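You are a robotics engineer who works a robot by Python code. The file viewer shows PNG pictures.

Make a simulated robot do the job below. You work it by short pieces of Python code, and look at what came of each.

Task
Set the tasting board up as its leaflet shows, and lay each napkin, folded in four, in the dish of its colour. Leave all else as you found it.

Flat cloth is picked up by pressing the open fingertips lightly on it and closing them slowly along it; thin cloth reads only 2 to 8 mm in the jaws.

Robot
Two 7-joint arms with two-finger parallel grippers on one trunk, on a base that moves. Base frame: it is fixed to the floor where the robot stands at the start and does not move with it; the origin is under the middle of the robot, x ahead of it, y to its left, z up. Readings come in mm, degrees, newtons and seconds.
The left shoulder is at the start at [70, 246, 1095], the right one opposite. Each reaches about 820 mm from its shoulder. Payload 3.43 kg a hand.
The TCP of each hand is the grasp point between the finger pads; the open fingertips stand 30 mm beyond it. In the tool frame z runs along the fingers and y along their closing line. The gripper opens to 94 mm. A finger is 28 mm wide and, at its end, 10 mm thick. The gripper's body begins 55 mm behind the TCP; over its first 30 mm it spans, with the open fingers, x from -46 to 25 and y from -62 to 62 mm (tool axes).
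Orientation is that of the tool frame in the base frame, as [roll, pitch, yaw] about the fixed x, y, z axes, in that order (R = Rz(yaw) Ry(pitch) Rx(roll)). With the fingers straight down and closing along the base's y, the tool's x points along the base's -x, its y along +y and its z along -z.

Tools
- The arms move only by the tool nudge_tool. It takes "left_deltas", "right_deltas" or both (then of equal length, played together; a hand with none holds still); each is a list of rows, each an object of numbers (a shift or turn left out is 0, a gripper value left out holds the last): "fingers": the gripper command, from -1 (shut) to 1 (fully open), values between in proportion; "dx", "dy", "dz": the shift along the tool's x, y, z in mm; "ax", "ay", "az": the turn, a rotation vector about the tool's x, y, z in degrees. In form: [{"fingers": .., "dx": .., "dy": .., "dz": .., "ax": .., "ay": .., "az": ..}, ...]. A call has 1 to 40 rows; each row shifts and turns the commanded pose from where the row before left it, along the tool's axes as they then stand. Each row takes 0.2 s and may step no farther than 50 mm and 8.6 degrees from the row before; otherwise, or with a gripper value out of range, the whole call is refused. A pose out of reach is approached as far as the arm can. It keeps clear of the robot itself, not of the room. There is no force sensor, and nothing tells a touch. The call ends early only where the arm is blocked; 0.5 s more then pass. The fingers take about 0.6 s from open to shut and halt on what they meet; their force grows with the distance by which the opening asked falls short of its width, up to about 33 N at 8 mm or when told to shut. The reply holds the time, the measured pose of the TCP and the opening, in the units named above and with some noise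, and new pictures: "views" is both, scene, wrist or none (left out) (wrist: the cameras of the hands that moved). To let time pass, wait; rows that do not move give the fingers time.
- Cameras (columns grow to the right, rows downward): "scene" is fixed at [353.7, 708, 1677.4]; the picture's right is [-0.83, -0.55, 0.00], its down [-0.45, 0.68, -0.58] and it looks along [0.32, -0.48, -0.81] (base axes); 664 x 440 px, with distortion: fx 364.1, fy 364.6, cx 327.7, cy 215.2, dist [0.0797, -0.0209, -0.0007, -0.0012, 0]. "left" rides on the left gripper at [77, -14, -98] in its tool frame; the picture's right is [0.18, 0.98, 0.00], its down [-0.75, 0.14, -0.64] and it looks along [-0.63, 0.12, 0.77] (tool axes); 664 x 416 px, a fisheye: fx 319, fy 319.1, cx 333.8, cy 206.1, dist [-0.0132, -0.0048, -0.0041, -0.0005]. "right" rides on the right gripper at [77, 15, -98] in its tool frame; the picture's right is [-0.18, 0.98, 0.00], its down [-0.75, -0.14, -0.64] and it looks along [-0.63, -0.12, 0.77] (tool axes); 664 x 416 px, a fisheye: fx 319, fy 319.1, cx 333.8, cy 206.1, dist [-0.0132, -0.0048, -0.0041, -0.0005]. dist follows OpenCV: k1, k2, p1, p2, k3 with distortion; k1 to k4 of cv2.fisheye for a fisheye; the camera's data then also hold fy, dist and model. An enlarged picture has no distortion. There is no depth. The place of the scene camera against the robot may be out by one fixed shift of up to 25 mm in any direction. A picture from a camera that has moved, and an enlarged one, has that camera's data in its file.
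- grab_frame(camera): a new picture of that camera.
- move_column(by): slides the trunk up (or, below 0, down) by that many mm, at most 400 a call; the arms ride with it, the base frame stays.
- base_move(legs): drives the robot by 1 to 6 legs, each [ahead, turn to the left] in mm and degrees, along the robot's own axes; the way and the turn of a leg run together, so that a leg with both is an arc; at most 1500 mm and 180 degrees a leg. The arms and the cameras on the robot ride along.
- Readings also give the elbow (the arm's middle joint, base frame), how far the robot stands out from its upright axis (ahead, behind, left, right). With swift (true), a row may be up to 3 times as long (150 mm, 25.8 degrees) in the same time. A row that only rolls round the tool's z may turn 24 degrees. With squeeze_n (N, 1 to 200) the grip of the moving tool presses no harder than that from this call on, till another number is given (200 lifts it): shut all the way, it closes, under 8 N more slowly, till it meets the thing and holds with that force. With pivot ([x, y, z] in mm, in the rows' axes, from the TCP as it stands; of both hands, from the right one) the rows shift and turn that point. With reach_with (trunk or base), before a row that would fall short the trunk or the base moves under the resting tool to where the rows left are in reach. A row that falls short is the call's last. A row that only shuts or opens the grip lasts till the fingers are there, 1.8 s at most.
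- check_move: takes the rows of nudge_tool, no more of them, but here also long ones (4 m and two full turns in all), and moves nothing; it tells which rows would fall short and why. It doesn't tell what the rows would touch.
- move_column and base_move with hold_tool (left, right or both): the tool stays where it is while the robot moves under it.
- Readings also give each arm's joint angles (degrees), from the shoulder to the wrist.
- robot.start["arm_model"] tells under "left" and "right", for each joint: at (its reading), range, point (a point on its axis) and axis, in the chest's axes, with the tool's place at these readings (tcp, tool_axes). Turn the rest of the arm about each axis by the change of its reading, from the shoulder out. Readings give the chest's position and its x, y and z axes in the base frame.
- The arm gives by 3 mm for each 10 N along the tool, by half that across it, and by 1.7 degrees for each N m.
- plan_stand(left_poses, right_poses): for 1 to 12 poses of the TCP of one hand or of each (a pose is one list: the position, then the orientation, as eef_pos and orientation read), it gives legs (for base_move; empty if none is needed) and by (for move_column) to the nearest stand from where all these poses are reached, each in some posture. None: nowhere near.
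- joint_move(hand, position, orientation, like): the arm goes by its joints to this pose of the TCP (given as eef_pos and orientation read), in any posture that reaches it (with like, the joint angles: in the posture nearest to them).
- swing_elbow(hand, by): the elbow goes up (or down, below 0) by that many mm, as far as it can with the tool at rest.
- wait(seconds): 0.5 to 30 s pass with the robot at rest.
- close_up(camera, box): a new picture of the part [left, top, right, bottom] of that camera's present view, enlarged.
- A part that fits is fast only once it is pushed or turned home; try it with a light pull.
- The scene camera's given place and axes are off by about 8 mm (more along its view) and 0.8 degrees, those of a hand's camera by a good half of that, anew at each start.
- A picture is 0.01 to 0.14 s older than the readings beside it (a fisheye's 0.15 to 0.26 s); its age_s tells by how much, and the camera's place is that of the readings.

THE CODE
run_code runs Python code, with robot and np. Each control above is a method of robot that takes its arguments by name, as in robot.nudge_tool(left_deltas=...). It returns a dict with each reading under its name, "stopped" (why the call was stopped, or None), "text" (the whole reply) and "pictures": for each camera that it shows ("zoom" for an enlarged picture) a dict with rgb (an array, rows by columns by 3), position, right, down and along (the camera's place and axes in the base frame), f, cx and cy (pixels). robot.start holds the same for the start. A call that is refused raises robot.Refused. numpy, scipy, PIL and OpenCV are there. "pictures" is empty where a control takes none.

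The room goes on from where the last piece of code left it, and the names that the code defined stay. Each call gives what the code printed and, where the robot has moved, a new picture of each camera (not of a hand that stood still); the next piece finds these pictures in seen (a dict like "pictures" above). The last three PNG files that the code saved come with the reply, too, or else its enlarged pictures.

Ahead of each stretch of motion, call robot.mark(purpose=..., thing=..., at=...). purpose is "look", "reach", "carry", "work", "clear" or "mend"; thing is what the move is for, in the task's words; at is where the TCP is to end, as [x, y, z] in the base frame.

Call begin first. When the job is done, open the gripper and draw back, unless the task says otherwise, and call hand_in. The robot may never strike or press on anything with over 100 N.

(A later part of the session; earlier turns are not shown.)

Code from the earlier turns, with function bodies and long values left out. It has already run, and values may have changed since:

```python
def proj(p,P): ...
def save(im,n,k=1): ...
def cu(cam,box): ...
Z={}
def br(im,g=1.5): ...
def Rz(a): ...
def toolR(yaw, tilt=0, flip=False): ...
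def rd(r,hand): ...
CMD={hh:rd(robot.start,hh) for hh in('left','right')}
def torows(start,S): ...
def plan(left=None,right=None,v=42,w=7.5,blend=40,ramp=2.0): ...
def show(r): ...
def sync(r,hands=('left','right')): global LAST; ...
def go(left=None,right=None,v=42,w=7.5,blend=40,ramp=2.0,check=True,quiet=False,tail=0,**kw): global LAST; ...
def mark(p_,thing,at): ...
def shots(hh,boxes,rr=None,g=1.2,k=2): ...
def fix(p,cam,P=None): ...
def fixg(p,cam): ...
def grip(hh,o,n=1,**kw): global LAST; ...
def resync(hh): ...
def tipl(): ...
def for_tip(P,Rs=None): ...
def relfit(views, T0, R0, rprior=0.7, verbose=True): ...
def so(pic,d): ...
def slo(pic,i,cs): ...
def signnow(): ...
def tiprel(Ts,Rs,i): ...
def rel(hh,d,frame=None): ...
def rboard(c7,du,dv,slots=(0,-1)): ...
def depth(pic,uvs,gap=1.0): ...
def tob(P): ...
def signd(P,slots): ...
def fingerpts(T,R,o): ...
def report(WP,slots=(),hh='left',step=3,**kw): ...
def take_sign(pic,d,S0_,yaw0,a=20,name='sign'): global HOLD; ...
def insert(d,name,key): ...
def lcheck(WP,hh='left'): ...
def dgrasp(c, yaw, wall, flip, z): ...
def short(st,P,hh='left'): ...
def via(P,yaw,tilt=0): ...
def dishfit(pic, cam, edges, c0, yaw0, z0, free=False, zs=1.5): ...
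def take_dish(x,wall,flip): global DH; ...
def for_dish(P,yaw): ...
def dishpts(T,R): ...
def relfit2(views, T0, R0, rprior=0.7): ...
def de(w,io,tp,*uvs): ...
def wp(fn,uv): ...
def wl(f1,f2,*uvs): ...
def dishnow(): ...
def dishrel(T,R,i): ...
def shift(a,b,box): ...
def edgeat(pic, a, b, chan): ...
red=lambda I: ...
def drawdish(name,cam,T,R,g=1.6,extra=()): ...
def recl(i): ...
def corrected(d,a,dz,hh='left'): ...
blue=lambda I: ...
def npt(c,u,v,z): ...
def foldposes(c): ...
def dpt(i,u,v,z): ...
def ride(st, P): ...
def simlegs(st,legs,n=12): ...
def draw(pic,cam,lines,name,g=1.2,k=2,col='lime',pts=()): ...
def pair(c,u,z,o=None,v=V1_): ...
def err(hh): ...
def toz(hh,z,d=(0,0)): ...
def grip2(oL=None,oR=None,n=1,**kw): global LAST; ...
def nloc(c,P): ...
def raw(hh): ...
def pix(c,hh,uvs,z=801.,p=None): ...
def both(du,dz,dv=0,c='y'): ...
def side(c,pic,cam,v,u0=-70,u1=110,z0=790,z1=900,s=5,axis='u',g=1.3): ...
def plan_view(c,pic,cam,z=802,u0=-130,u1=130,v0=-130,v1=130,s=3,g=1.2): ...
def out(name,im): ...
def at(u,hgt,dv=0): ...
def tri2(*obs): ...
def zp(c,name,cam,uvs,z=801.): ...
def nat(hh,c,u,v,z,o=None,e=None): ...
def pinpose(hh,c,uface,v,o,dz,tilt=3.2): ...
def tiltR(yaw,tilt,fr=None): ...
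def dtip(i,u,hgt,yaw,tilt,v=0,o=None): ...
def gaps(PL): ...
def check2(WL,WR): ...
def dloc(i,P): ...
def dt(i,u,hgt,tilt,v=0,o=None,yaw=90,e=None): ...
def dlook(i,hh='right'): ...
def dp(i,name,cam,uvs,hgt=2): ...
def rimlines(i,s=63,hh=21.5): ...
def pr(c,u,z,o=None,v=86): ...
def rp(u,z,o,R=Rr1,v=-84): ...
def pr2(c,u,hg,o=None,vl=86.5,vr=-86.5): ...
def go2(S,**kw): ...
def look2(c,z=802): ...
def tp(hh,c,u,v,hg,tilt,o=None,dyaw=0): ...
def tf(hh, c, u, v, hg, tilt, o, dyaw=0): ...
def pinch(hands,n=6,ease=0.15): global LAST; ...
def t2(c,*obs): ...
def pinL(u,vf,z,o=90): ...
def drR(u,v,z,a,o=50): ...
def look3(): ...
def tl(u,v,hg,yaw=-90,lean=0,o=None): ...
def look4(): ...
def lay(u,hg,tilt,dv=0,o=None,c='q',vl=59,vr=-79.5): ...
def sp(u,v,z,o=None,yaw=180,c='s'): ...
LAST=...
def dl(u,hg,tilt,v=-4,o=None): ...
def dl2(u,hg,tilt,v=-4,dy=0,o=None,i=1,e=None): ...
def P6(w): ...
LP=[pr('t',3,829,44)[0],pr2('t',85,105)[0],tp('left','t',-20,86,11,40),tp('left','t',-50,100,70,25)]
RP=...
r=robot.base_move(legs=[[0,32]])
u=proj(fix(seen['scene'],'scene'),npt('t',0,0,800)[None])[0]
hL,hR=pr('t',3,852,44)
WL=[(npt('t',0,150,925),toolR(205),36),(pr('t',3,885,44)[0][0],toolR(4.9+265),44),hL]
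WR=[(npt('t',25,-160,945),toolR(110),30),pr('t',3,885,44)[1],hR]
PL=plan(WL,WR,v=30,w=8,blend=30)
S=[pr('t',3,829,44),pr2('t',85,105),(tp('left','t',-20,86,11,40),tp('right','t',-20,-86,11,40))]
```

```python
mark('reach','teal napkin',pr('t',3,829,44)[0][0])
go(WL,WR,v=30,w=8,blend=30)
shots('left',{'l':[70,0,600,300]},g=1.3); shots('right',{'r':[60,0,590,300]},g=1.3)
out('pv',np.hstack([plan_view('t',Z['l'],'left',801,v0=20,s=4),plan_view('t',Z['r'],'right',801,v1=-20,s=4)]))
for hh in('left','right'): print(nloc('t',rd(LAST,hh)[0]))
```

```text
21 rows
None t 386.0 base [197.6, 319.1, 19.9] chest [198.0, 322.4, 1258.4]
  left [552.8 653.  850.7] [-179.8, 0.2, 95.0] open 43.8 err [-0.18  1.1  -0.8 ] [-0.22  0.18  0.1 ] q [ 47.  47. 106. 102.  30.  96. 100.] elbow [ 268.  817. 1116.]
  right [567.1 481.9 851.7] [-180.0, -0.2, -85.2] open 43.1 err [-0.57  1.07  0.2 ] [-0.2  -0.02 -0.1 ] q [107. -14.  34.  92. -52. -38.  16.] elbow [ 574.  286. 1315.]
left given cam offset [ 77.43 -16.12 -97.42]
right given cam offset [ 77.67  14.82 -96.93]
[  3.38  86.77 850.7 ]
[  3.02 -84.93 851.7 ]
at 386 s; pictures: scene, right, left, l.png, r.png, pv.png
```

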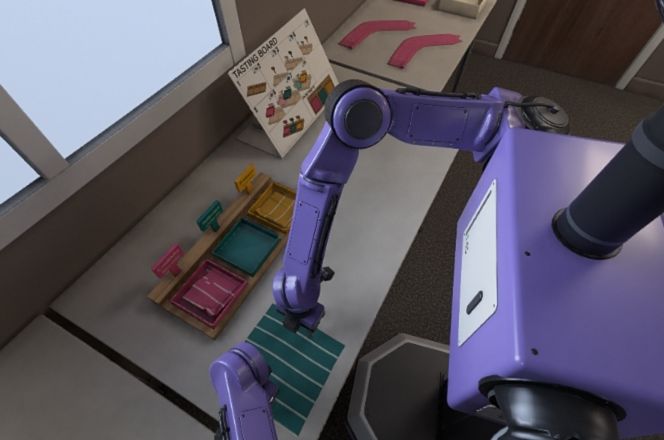

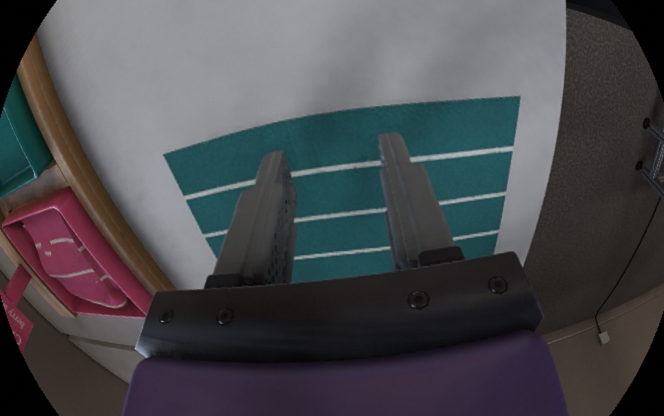

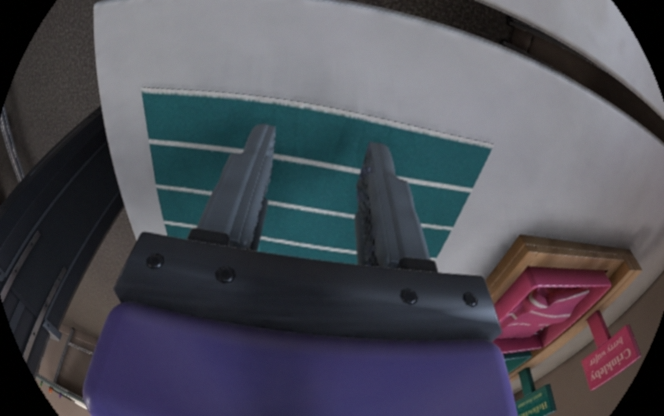

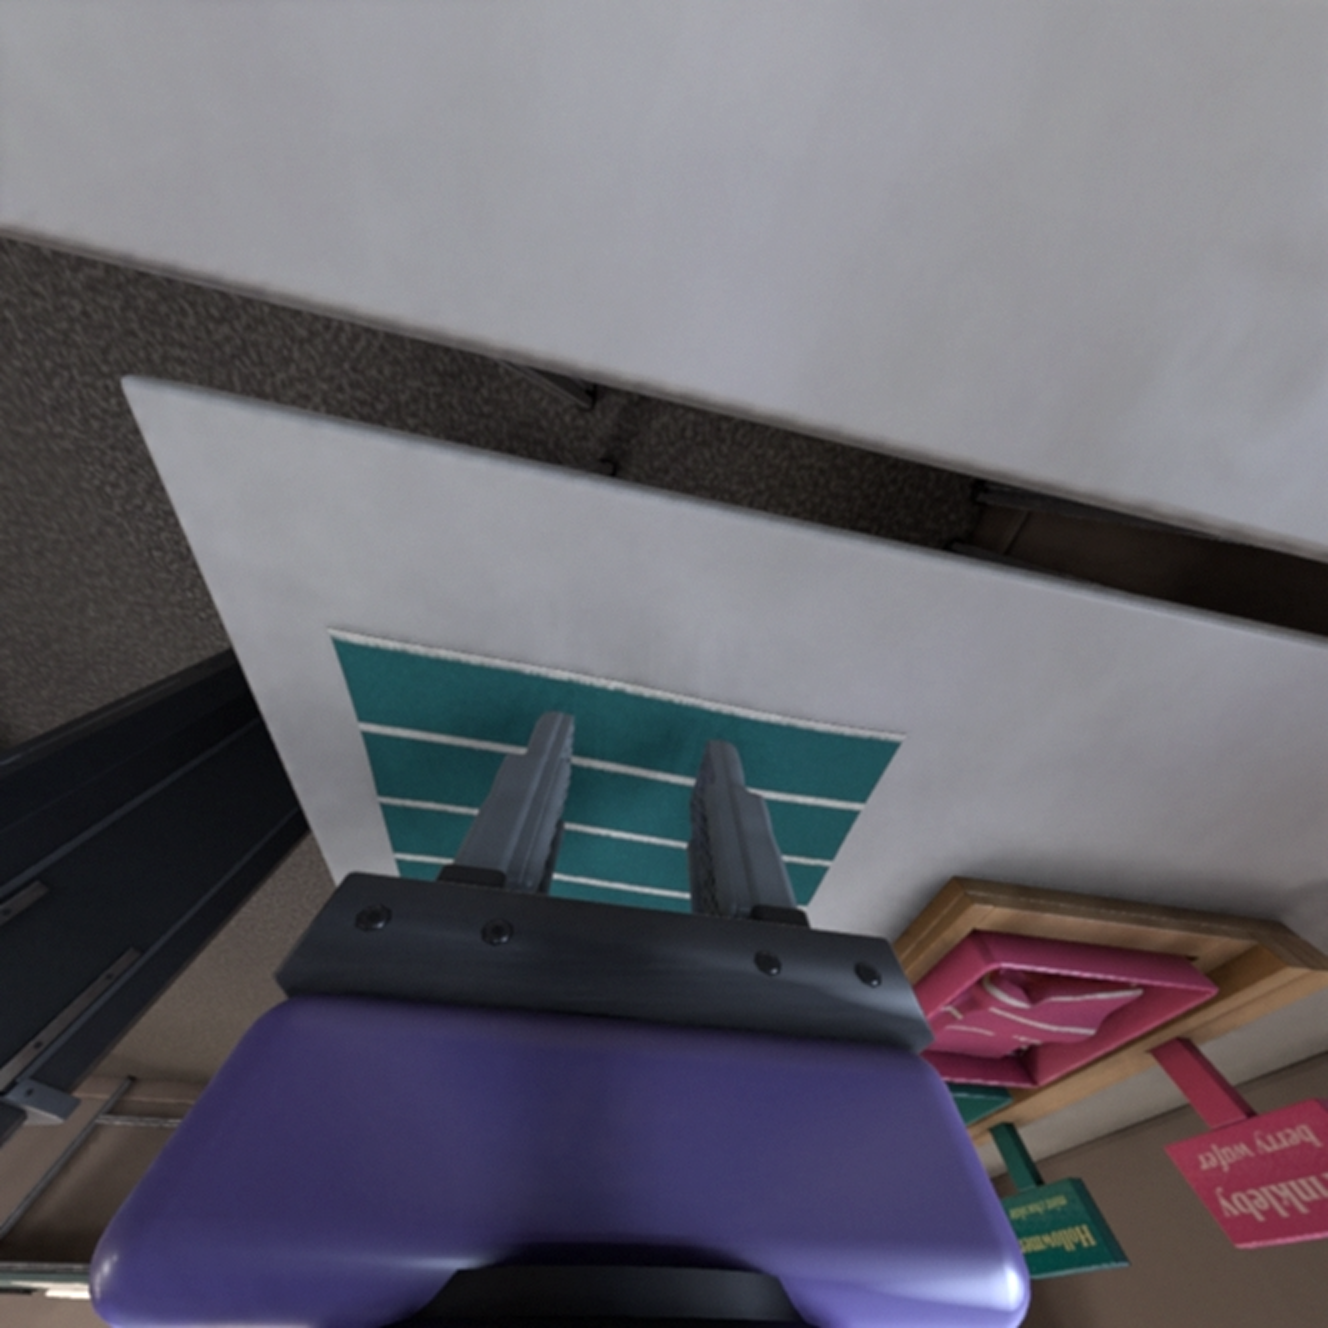

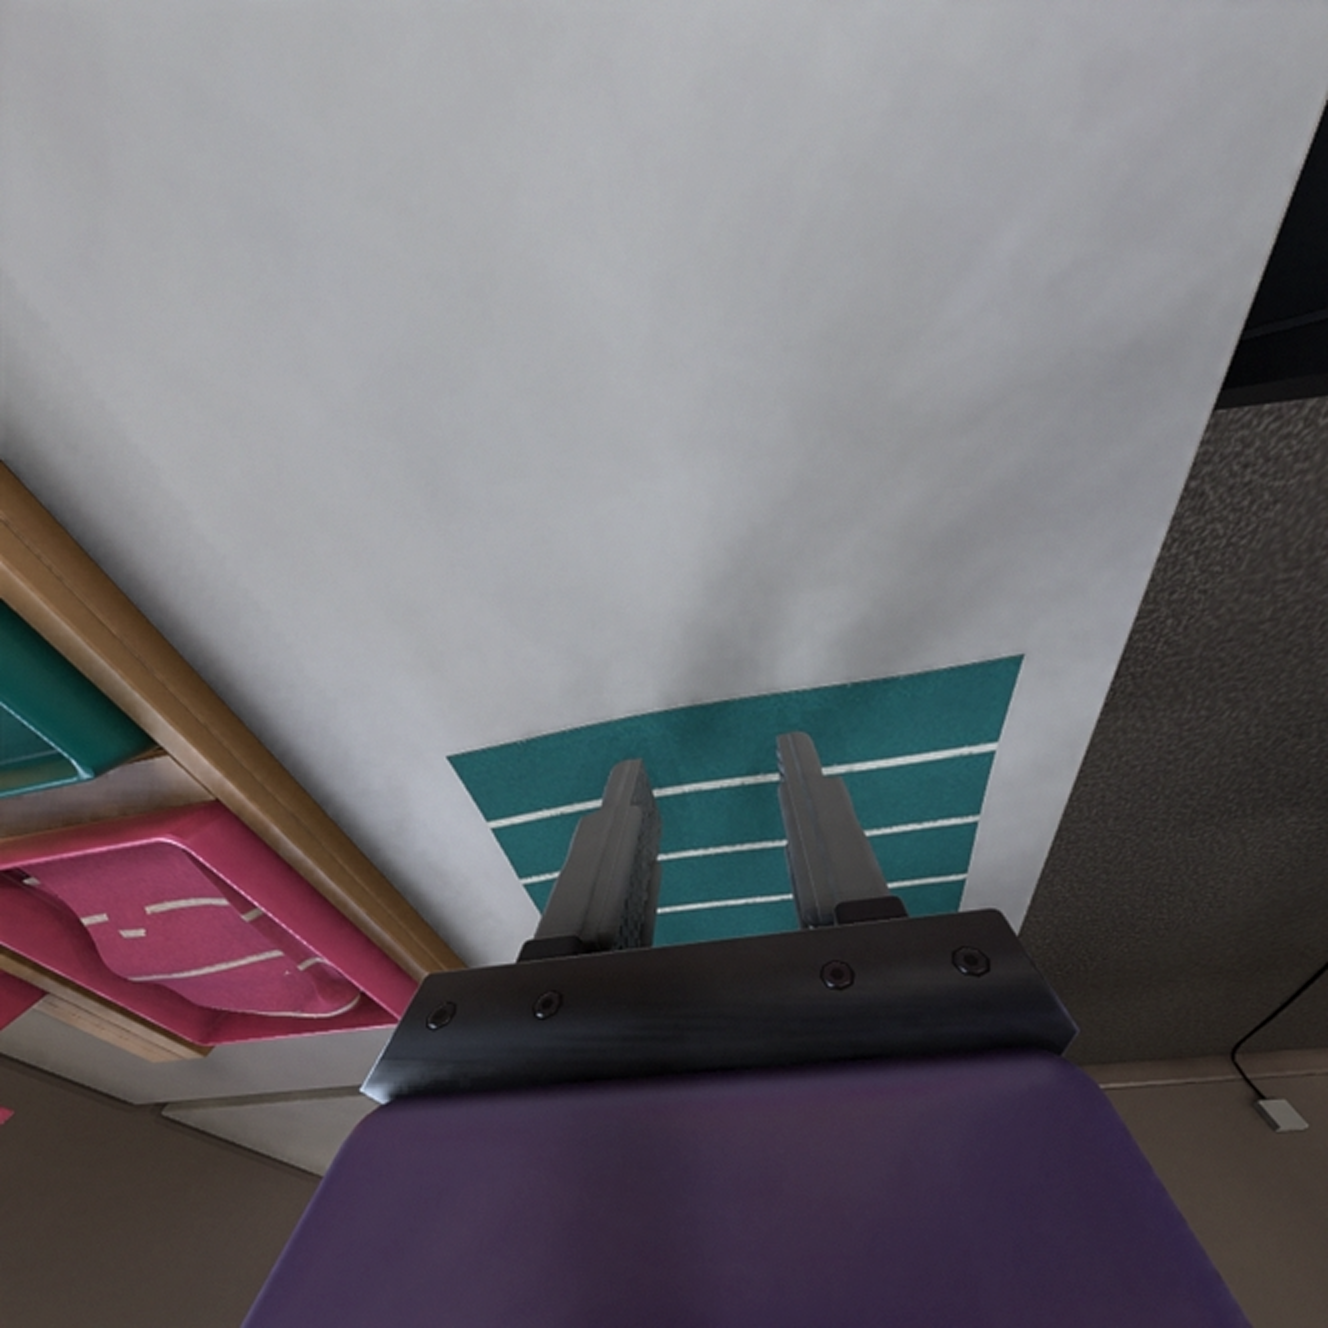

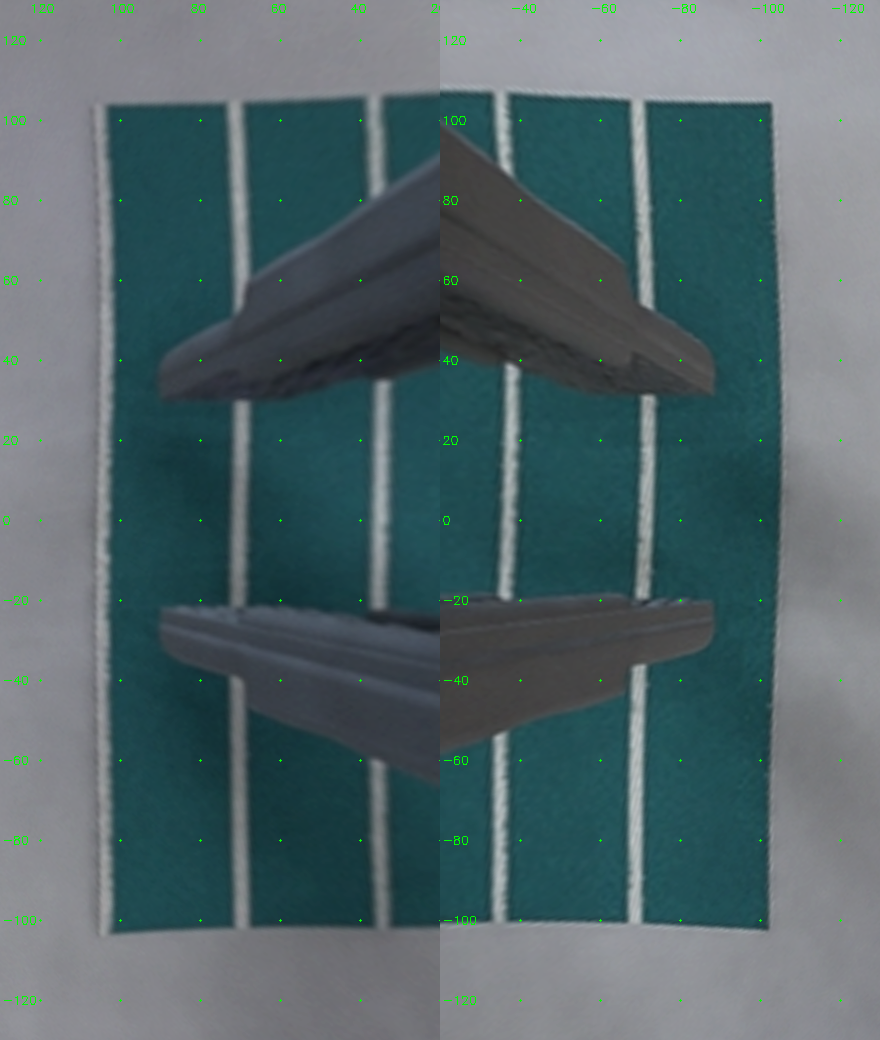

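```python
eL=np.array([-0.3,0.8,0.]); eR=np.array([-0.5,0.8,0.])
go2([pr('t',3.5,838,44),pr('t',3.5,827.6,44)],v=7,blend=4)
mark('work','teal napkin',pr('t',3.5,830,44)[0][0])
pinch(['left','right'],n=6,ease=0.4)
shots('left',{'l':[70,0,600,300]},g=1.3); shots('right',{'r':[60,0,590,300]},g=1.3)
out('pv',np.hstack([plan_view('t',Z['l'],'left',801,v0=20,s=4),plan_view('t',Z['r'],'right',801,v1=-20,s=4)]))
for hh in('left','right'): print(nloc('t',rd(LAST,hh)[0]))
```

```text
6 rows
None t 387.6 base [197.6, 319.1, 19.9] chest [196.1, 321.4, 1259.9]
  left [551.8 652.1 831.2] [180.0, -0.1, 95.1] open 43.8 err [-1.48  0.65  3.6 ] [0.1  0.01 0.2 ] q [ 45.  46. 106. 100.  29.  93. 101.] elbow [ 271.  808. 1107.]
  right [568.4 480.6 830.5] [-180.0, -0.1, -85.2] open 43.1 err [0.23 0.53 2.9 ] [-0.1  -0.01 -0.1 ] q [101. -12.  34.  88. -57. -40.  18.] elbow [ 579.  281. 1290.]
None t 390.4 base [197.6, 319.1, 19.9] chest [198.8, 321.5, 1260.2]
  left [553.5 652.3 831.3] [179.9, -0.1, 94.7] open 2.0 err [0.22 0.85 1.3 ] [ 0.11 -0.09 -0.2 ] q [ 45.  46. 105. 100.  29.  93. 100.] elbow [ 272.  810. 1108.]
  right [568.2 481.1 830.6] [-179.9, -0.1, -85.3] open 1.9 err [0.03 1.03 0.6 ] [-0.09 -0.11 -0.2 ] q [102. -13.  34.  88. -57. -40.  18.] elbow [ 582.  283. 1289.]
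left given cam offset [ 76.12 -15.56 -98.89]
right given cam offset [ 77.67  15.23 -97.89]
[  4.02  86.01 831.3 ]
[  4.05 -85.82 830.6 ]
at 390 s; pictures: scene, right, left, l.png, r.png, pv.png
```

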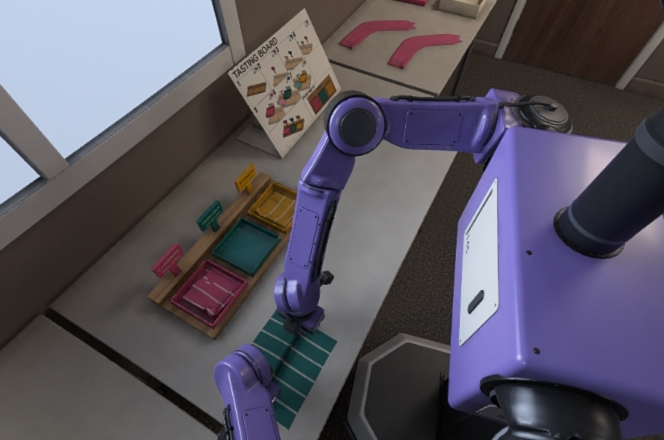

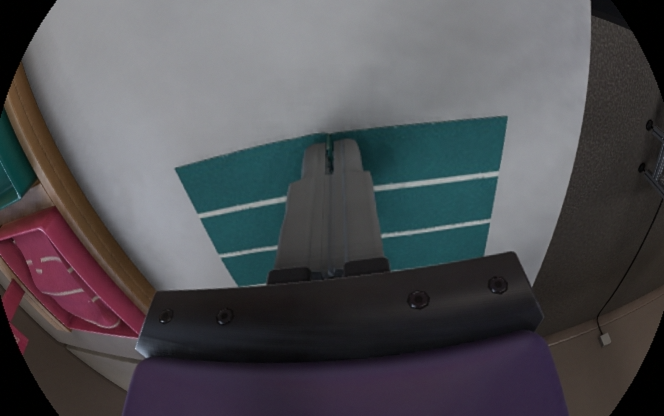

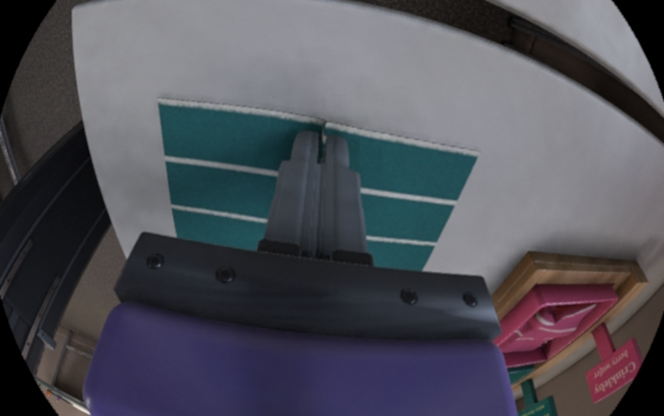

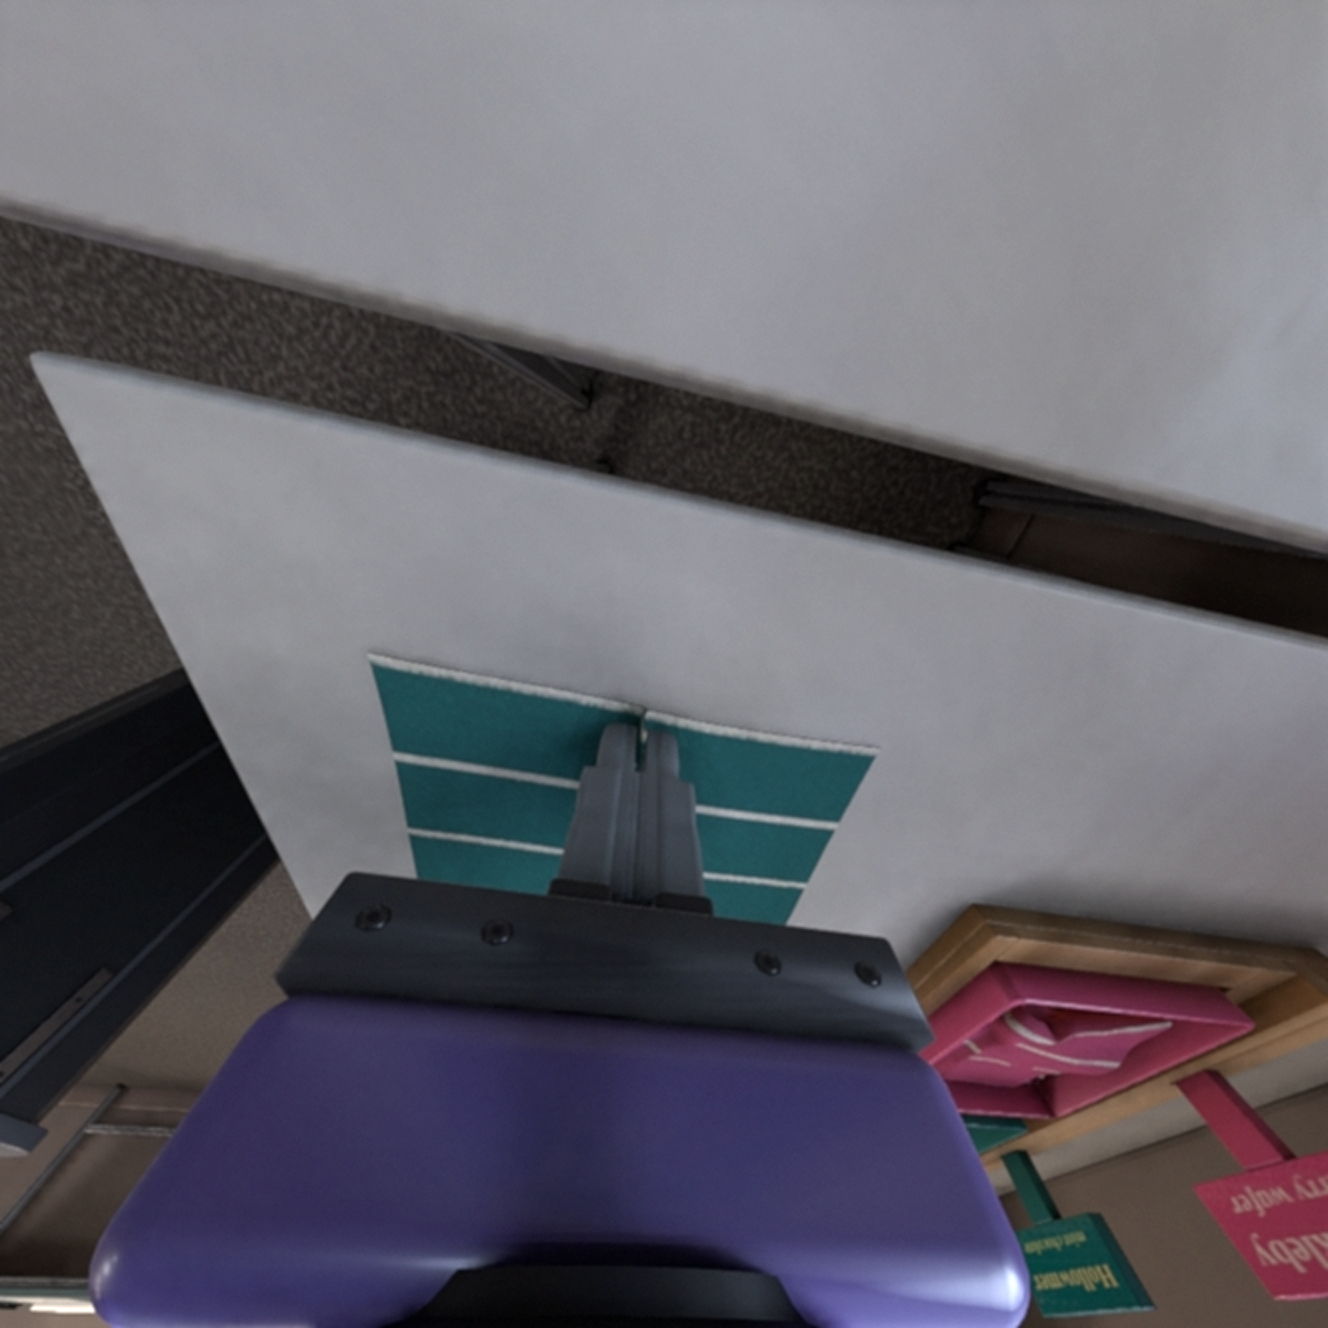

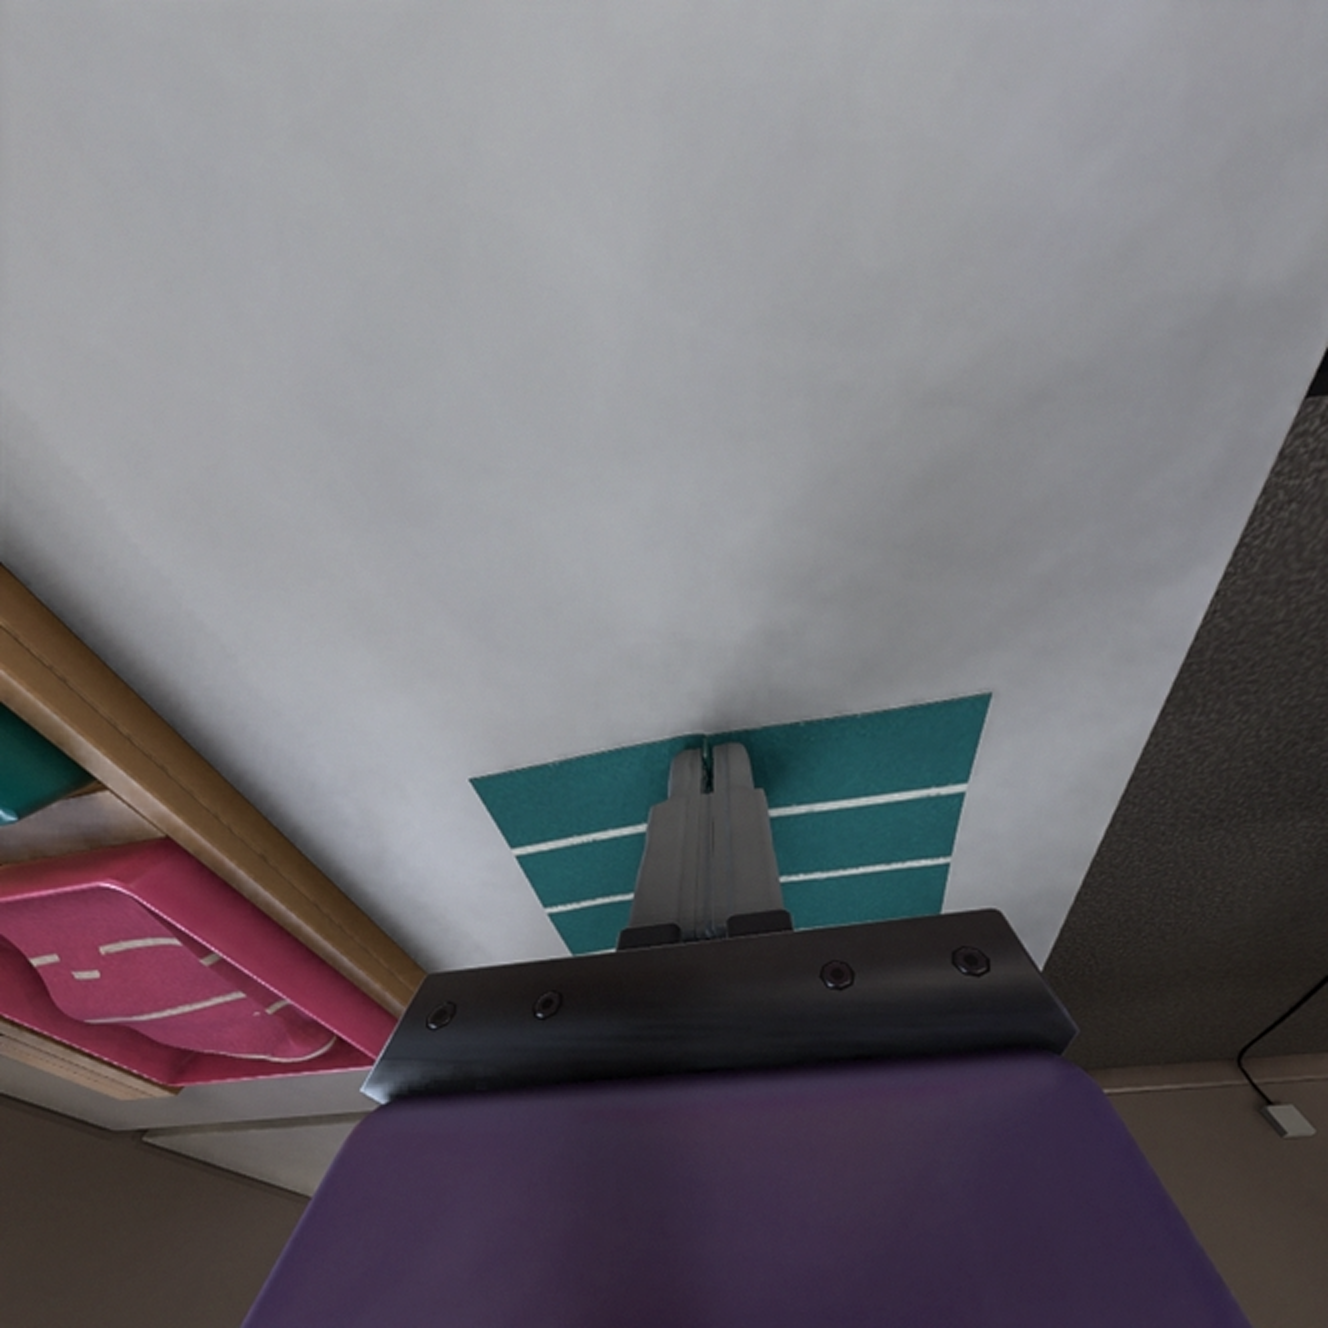

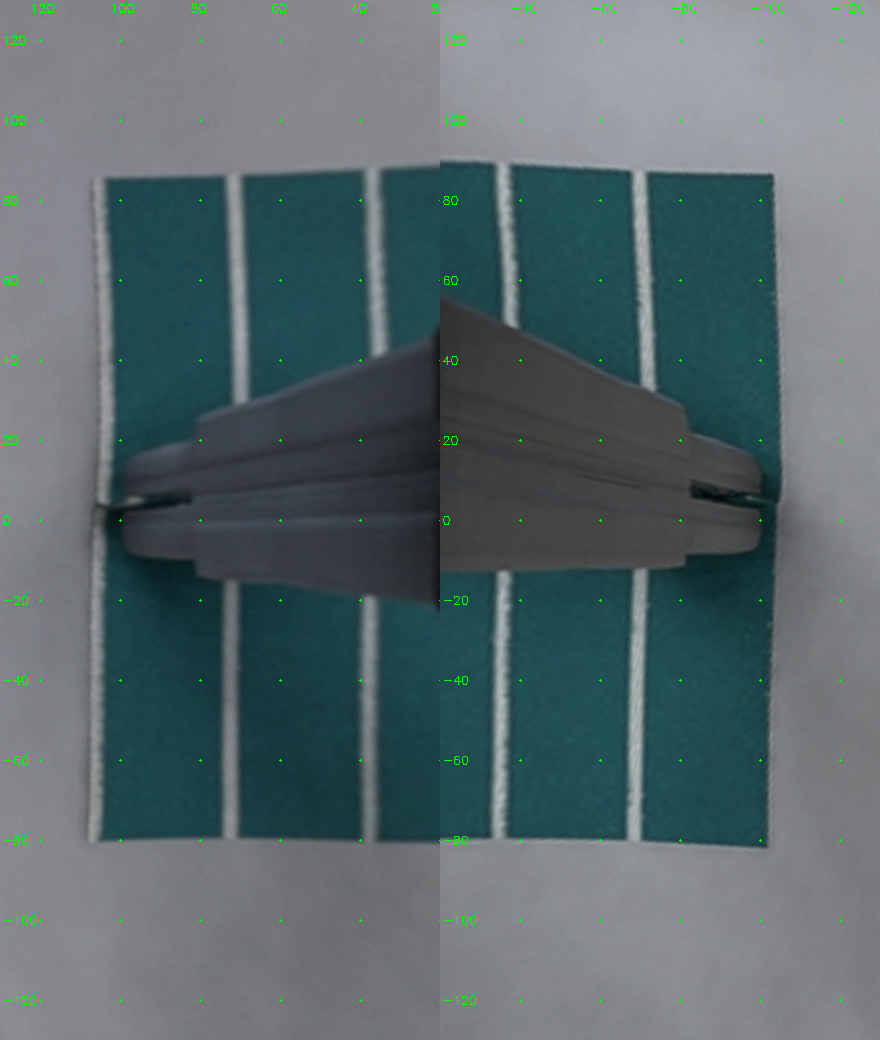

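```python
eL=np.array([0.,0.8,0.3]); eR=np.array([0.,0.9,0.3])
S=[pr2('t',4,45,0,86,-86),pr2('t',12,88,0,86,-86),pr2('t',68,102,0,86,-86)]
print(check2([s[0] for s in S],[s[1] for s in S]))
mark('work','teal napkin',S[-1][0][0])
go2(S,v=18,blend=25)
shots('left',{'l':[200,10,460,240]},g=1.4); shots('right',{'r':[200,20,460,250]},g=1.4)
u=proj(fix(seen['scene'],'scene'),npt('t',60,0,870)[None])[0]
Z['sc']=cu('scene',[int(u[0]-70),int(u[1]-60),int(u[0]+70),int(u[1]+60)]); save(br(Z['sc']['rgb'],1.5),'sc.png',2)
for hh in('left','right'): print(nloc('t',rd(LAST,hh)[0]))
```

```text
every row is in reach
10 rows
None t 393.1 base [197.6, 319.1, 19.9] chest [199.3, 322.0, 1259.7]
  left [615.9 656.9 933.9] [-180.0, 0.0, 94.7] open 2.0 err [-1.34 -0.05  1.2 ] [-0.   0.  -0.2] q [ 59.  41. 107.  96.  33. 107.  92.] elbow [ 318.  810. 1147.]
  right [630.2 486.5 932.8] [179.9, 0.0, -85.2] open 1.9 err [-1.73  1.02  0.1 ] [-0.01  0.1  -0.1 ] q [111.  -2.  42.  89. -45. -54.   8.] elbow [ 599.  232. 1345.]
left given cam offset [ 77.   -15.14 -97.5 ]
right given cam offset [ 79.01  14.13 -97.18]
[ 66.59  85.26 933.9 ]
[ 66.28 -85.73 932.8 ]
at 393 s; pictures: scene, right, left, l.png, r.png, sc.png
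```

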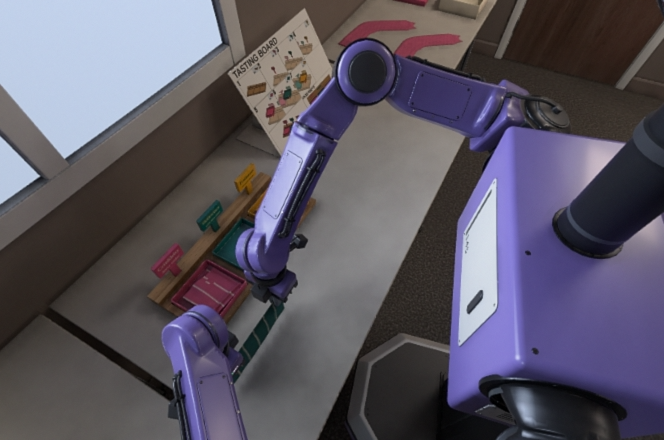

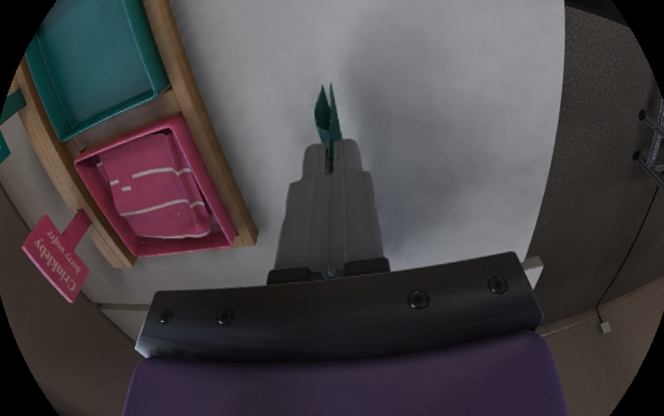

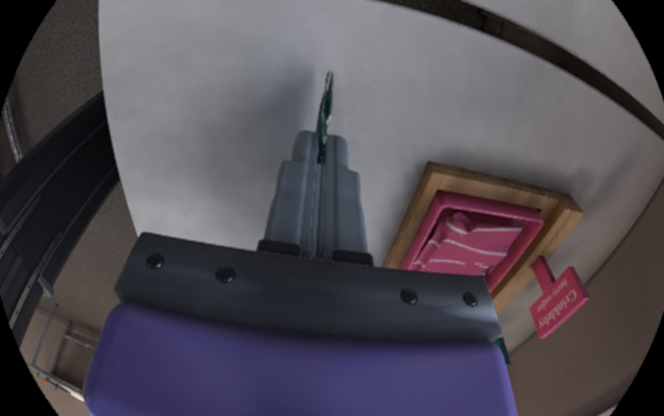

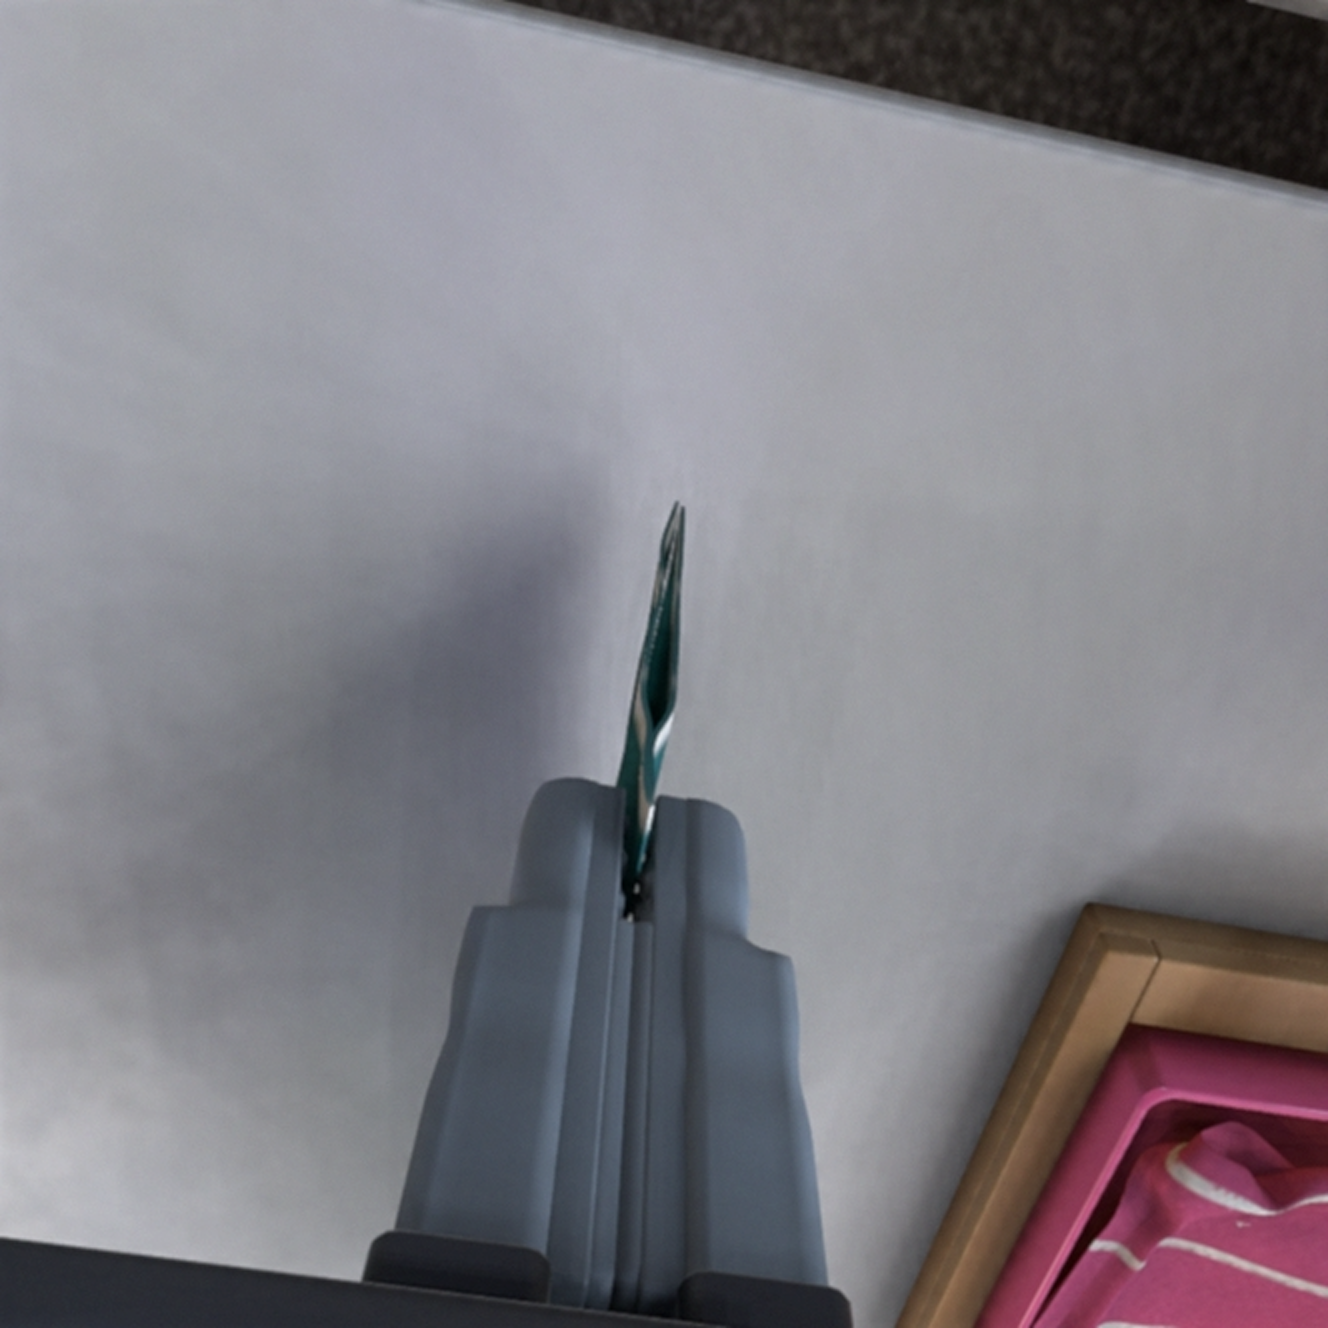

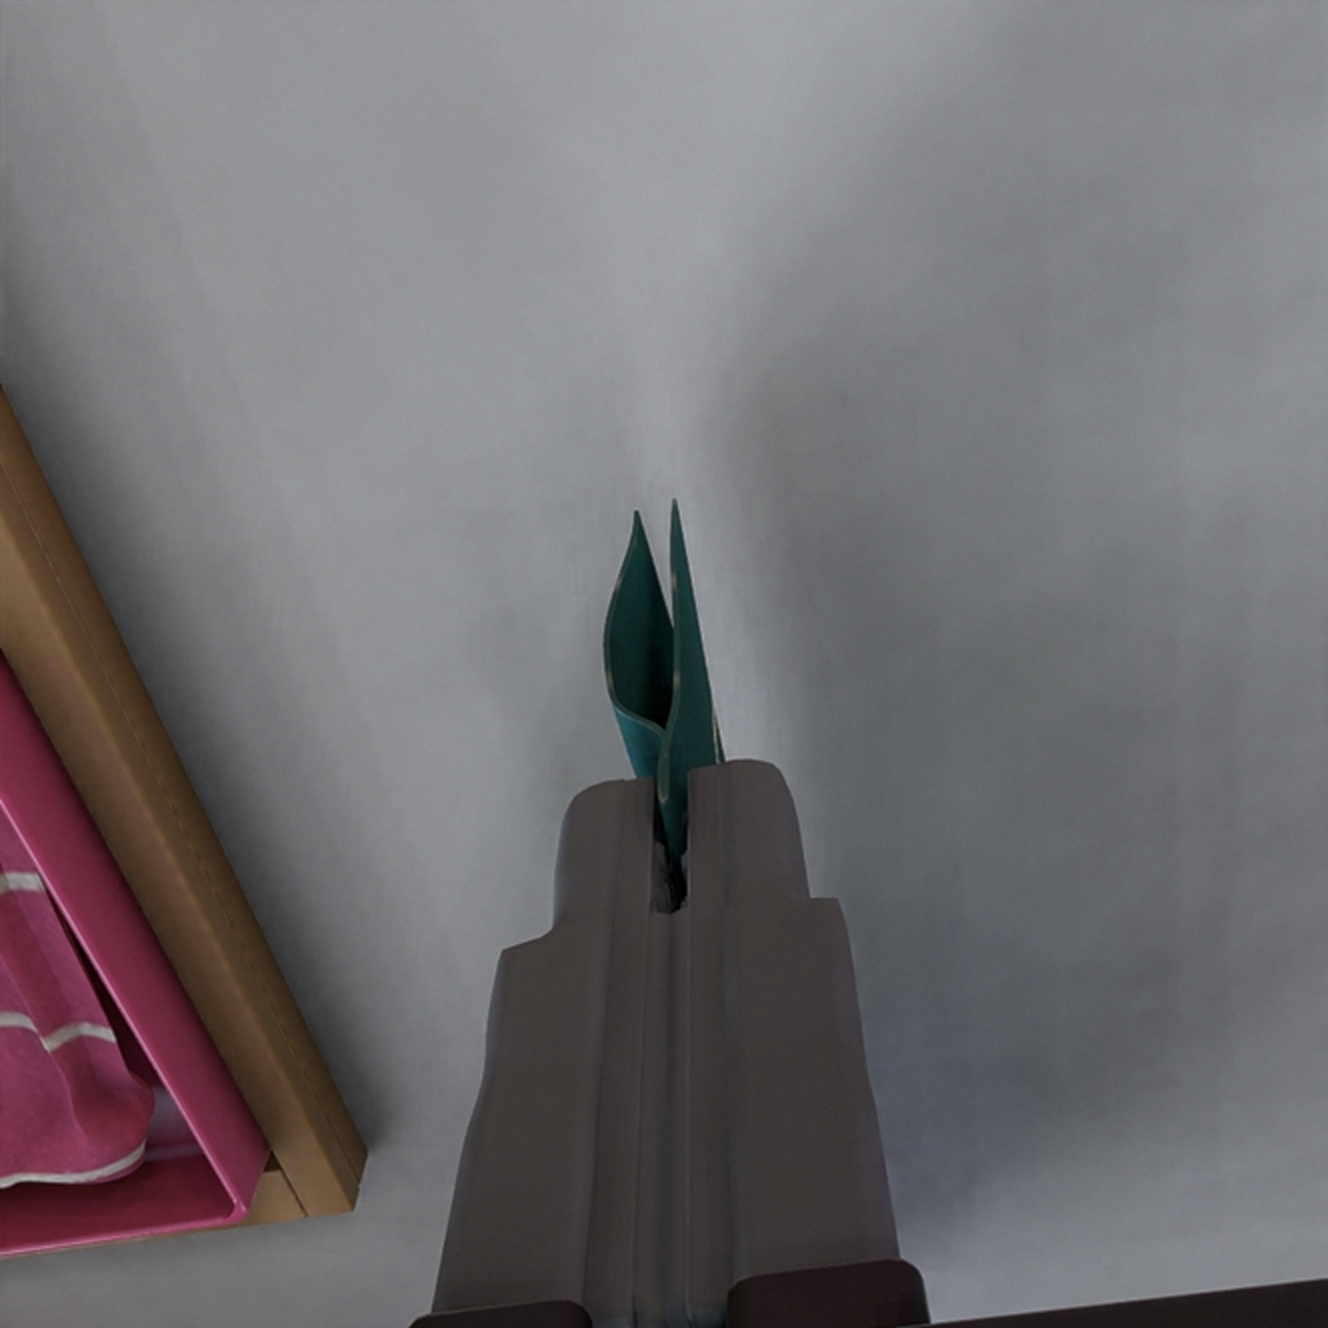

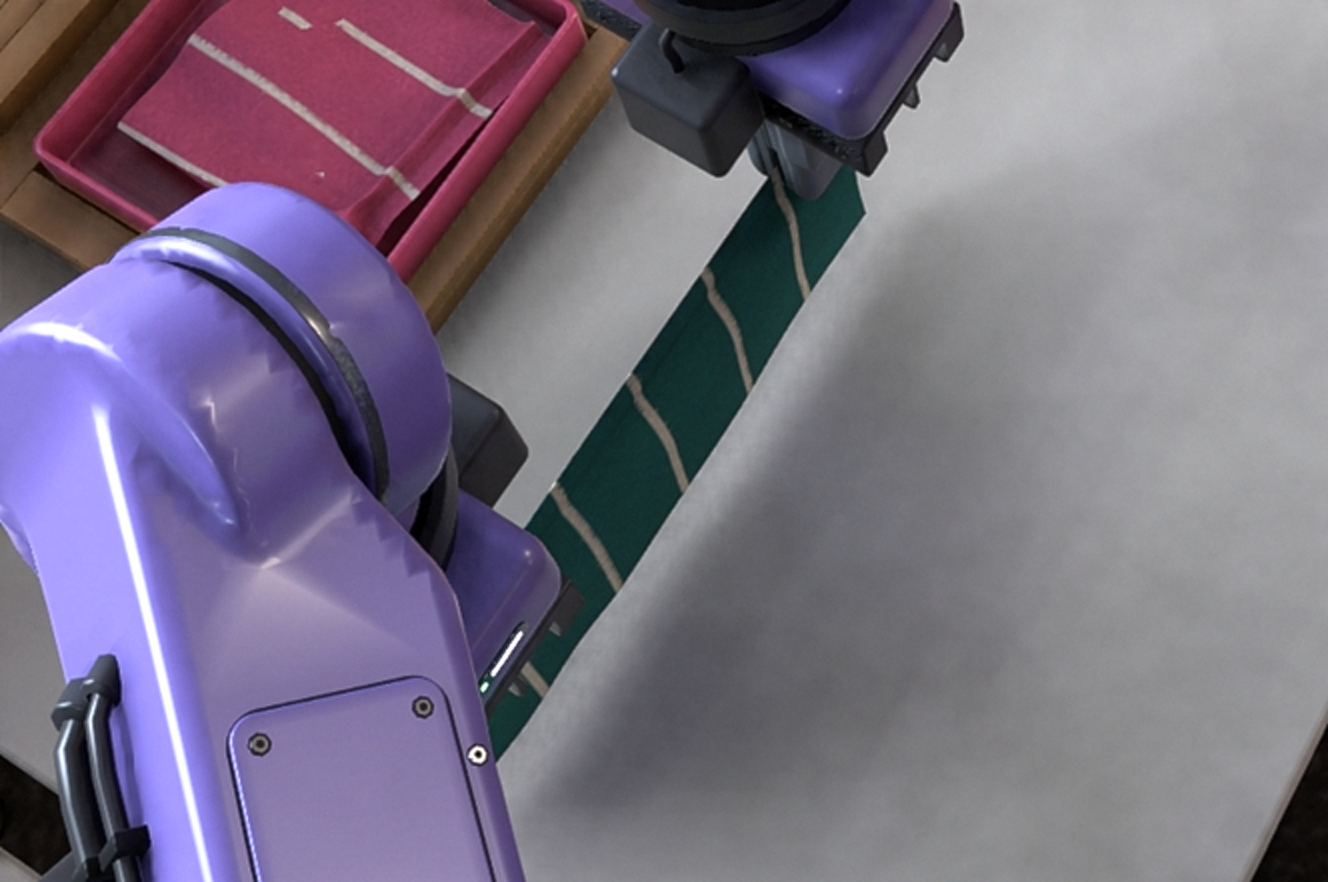

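```python
eL=np.array([-0.3,0.3,0.6]); eR=np.array([-0.3,0.9,0.6])
def lt(u,hg,tilt,o=None): return lay(u,hg,tilt,0,o,'t',86,-86)
S=[lt(54,85,5),lt(28,73,15),lt(-2,52,26),lt(-26,28,35),lt(-38,14,40),lt(-46,11,40)]
print(check2([s[0] for s in S],[s[1] for s in S]))
PL=plan([s[0] for s in S],[s[1] for s in S],v=16,w=5); print(len(PL['left']),gaps(PL))
mark('work','teal napkin',S[-1][0][0])
go2(S,v=16,w=5,blend=12)
look2('t')
```

```text
every row is in reach
13 80
13 rows
None t 397.6 base [197.6, 319.1, 19.9] chest [198.6, 321.8, 1259.3]
  left [484.9 647.2 835.3] [140.2, 0.0, 94.8] open 2.0 err [0.15 1.13 0.92] [-0.02  0.2  -0.1 ] q [ 16.  67. 110. 126. -19.  55. 148.] elbow [ 139.  835. 1132.]
  right [499.3 475.8 832.7] [-140.1, 0.0, -85.4] open 1.9 err [-0.14  1.7  -1.68] [-0.01  0.1  -0.3 ] q [  72.   -8.   52.   99. -108. -111.   88.] elbow [ 578.  260. 1158.]
left given cam offset [ 75.78 -14.45 -98.6 ]
right given cam offset [ 77.54  14.43 -97.57]
[-64.76  86.79 835.3 ]
[-65.05 -85.22 832.7 ]
at 398 s; pictures: scene, right, left, l.png, r.png, pv.png
```

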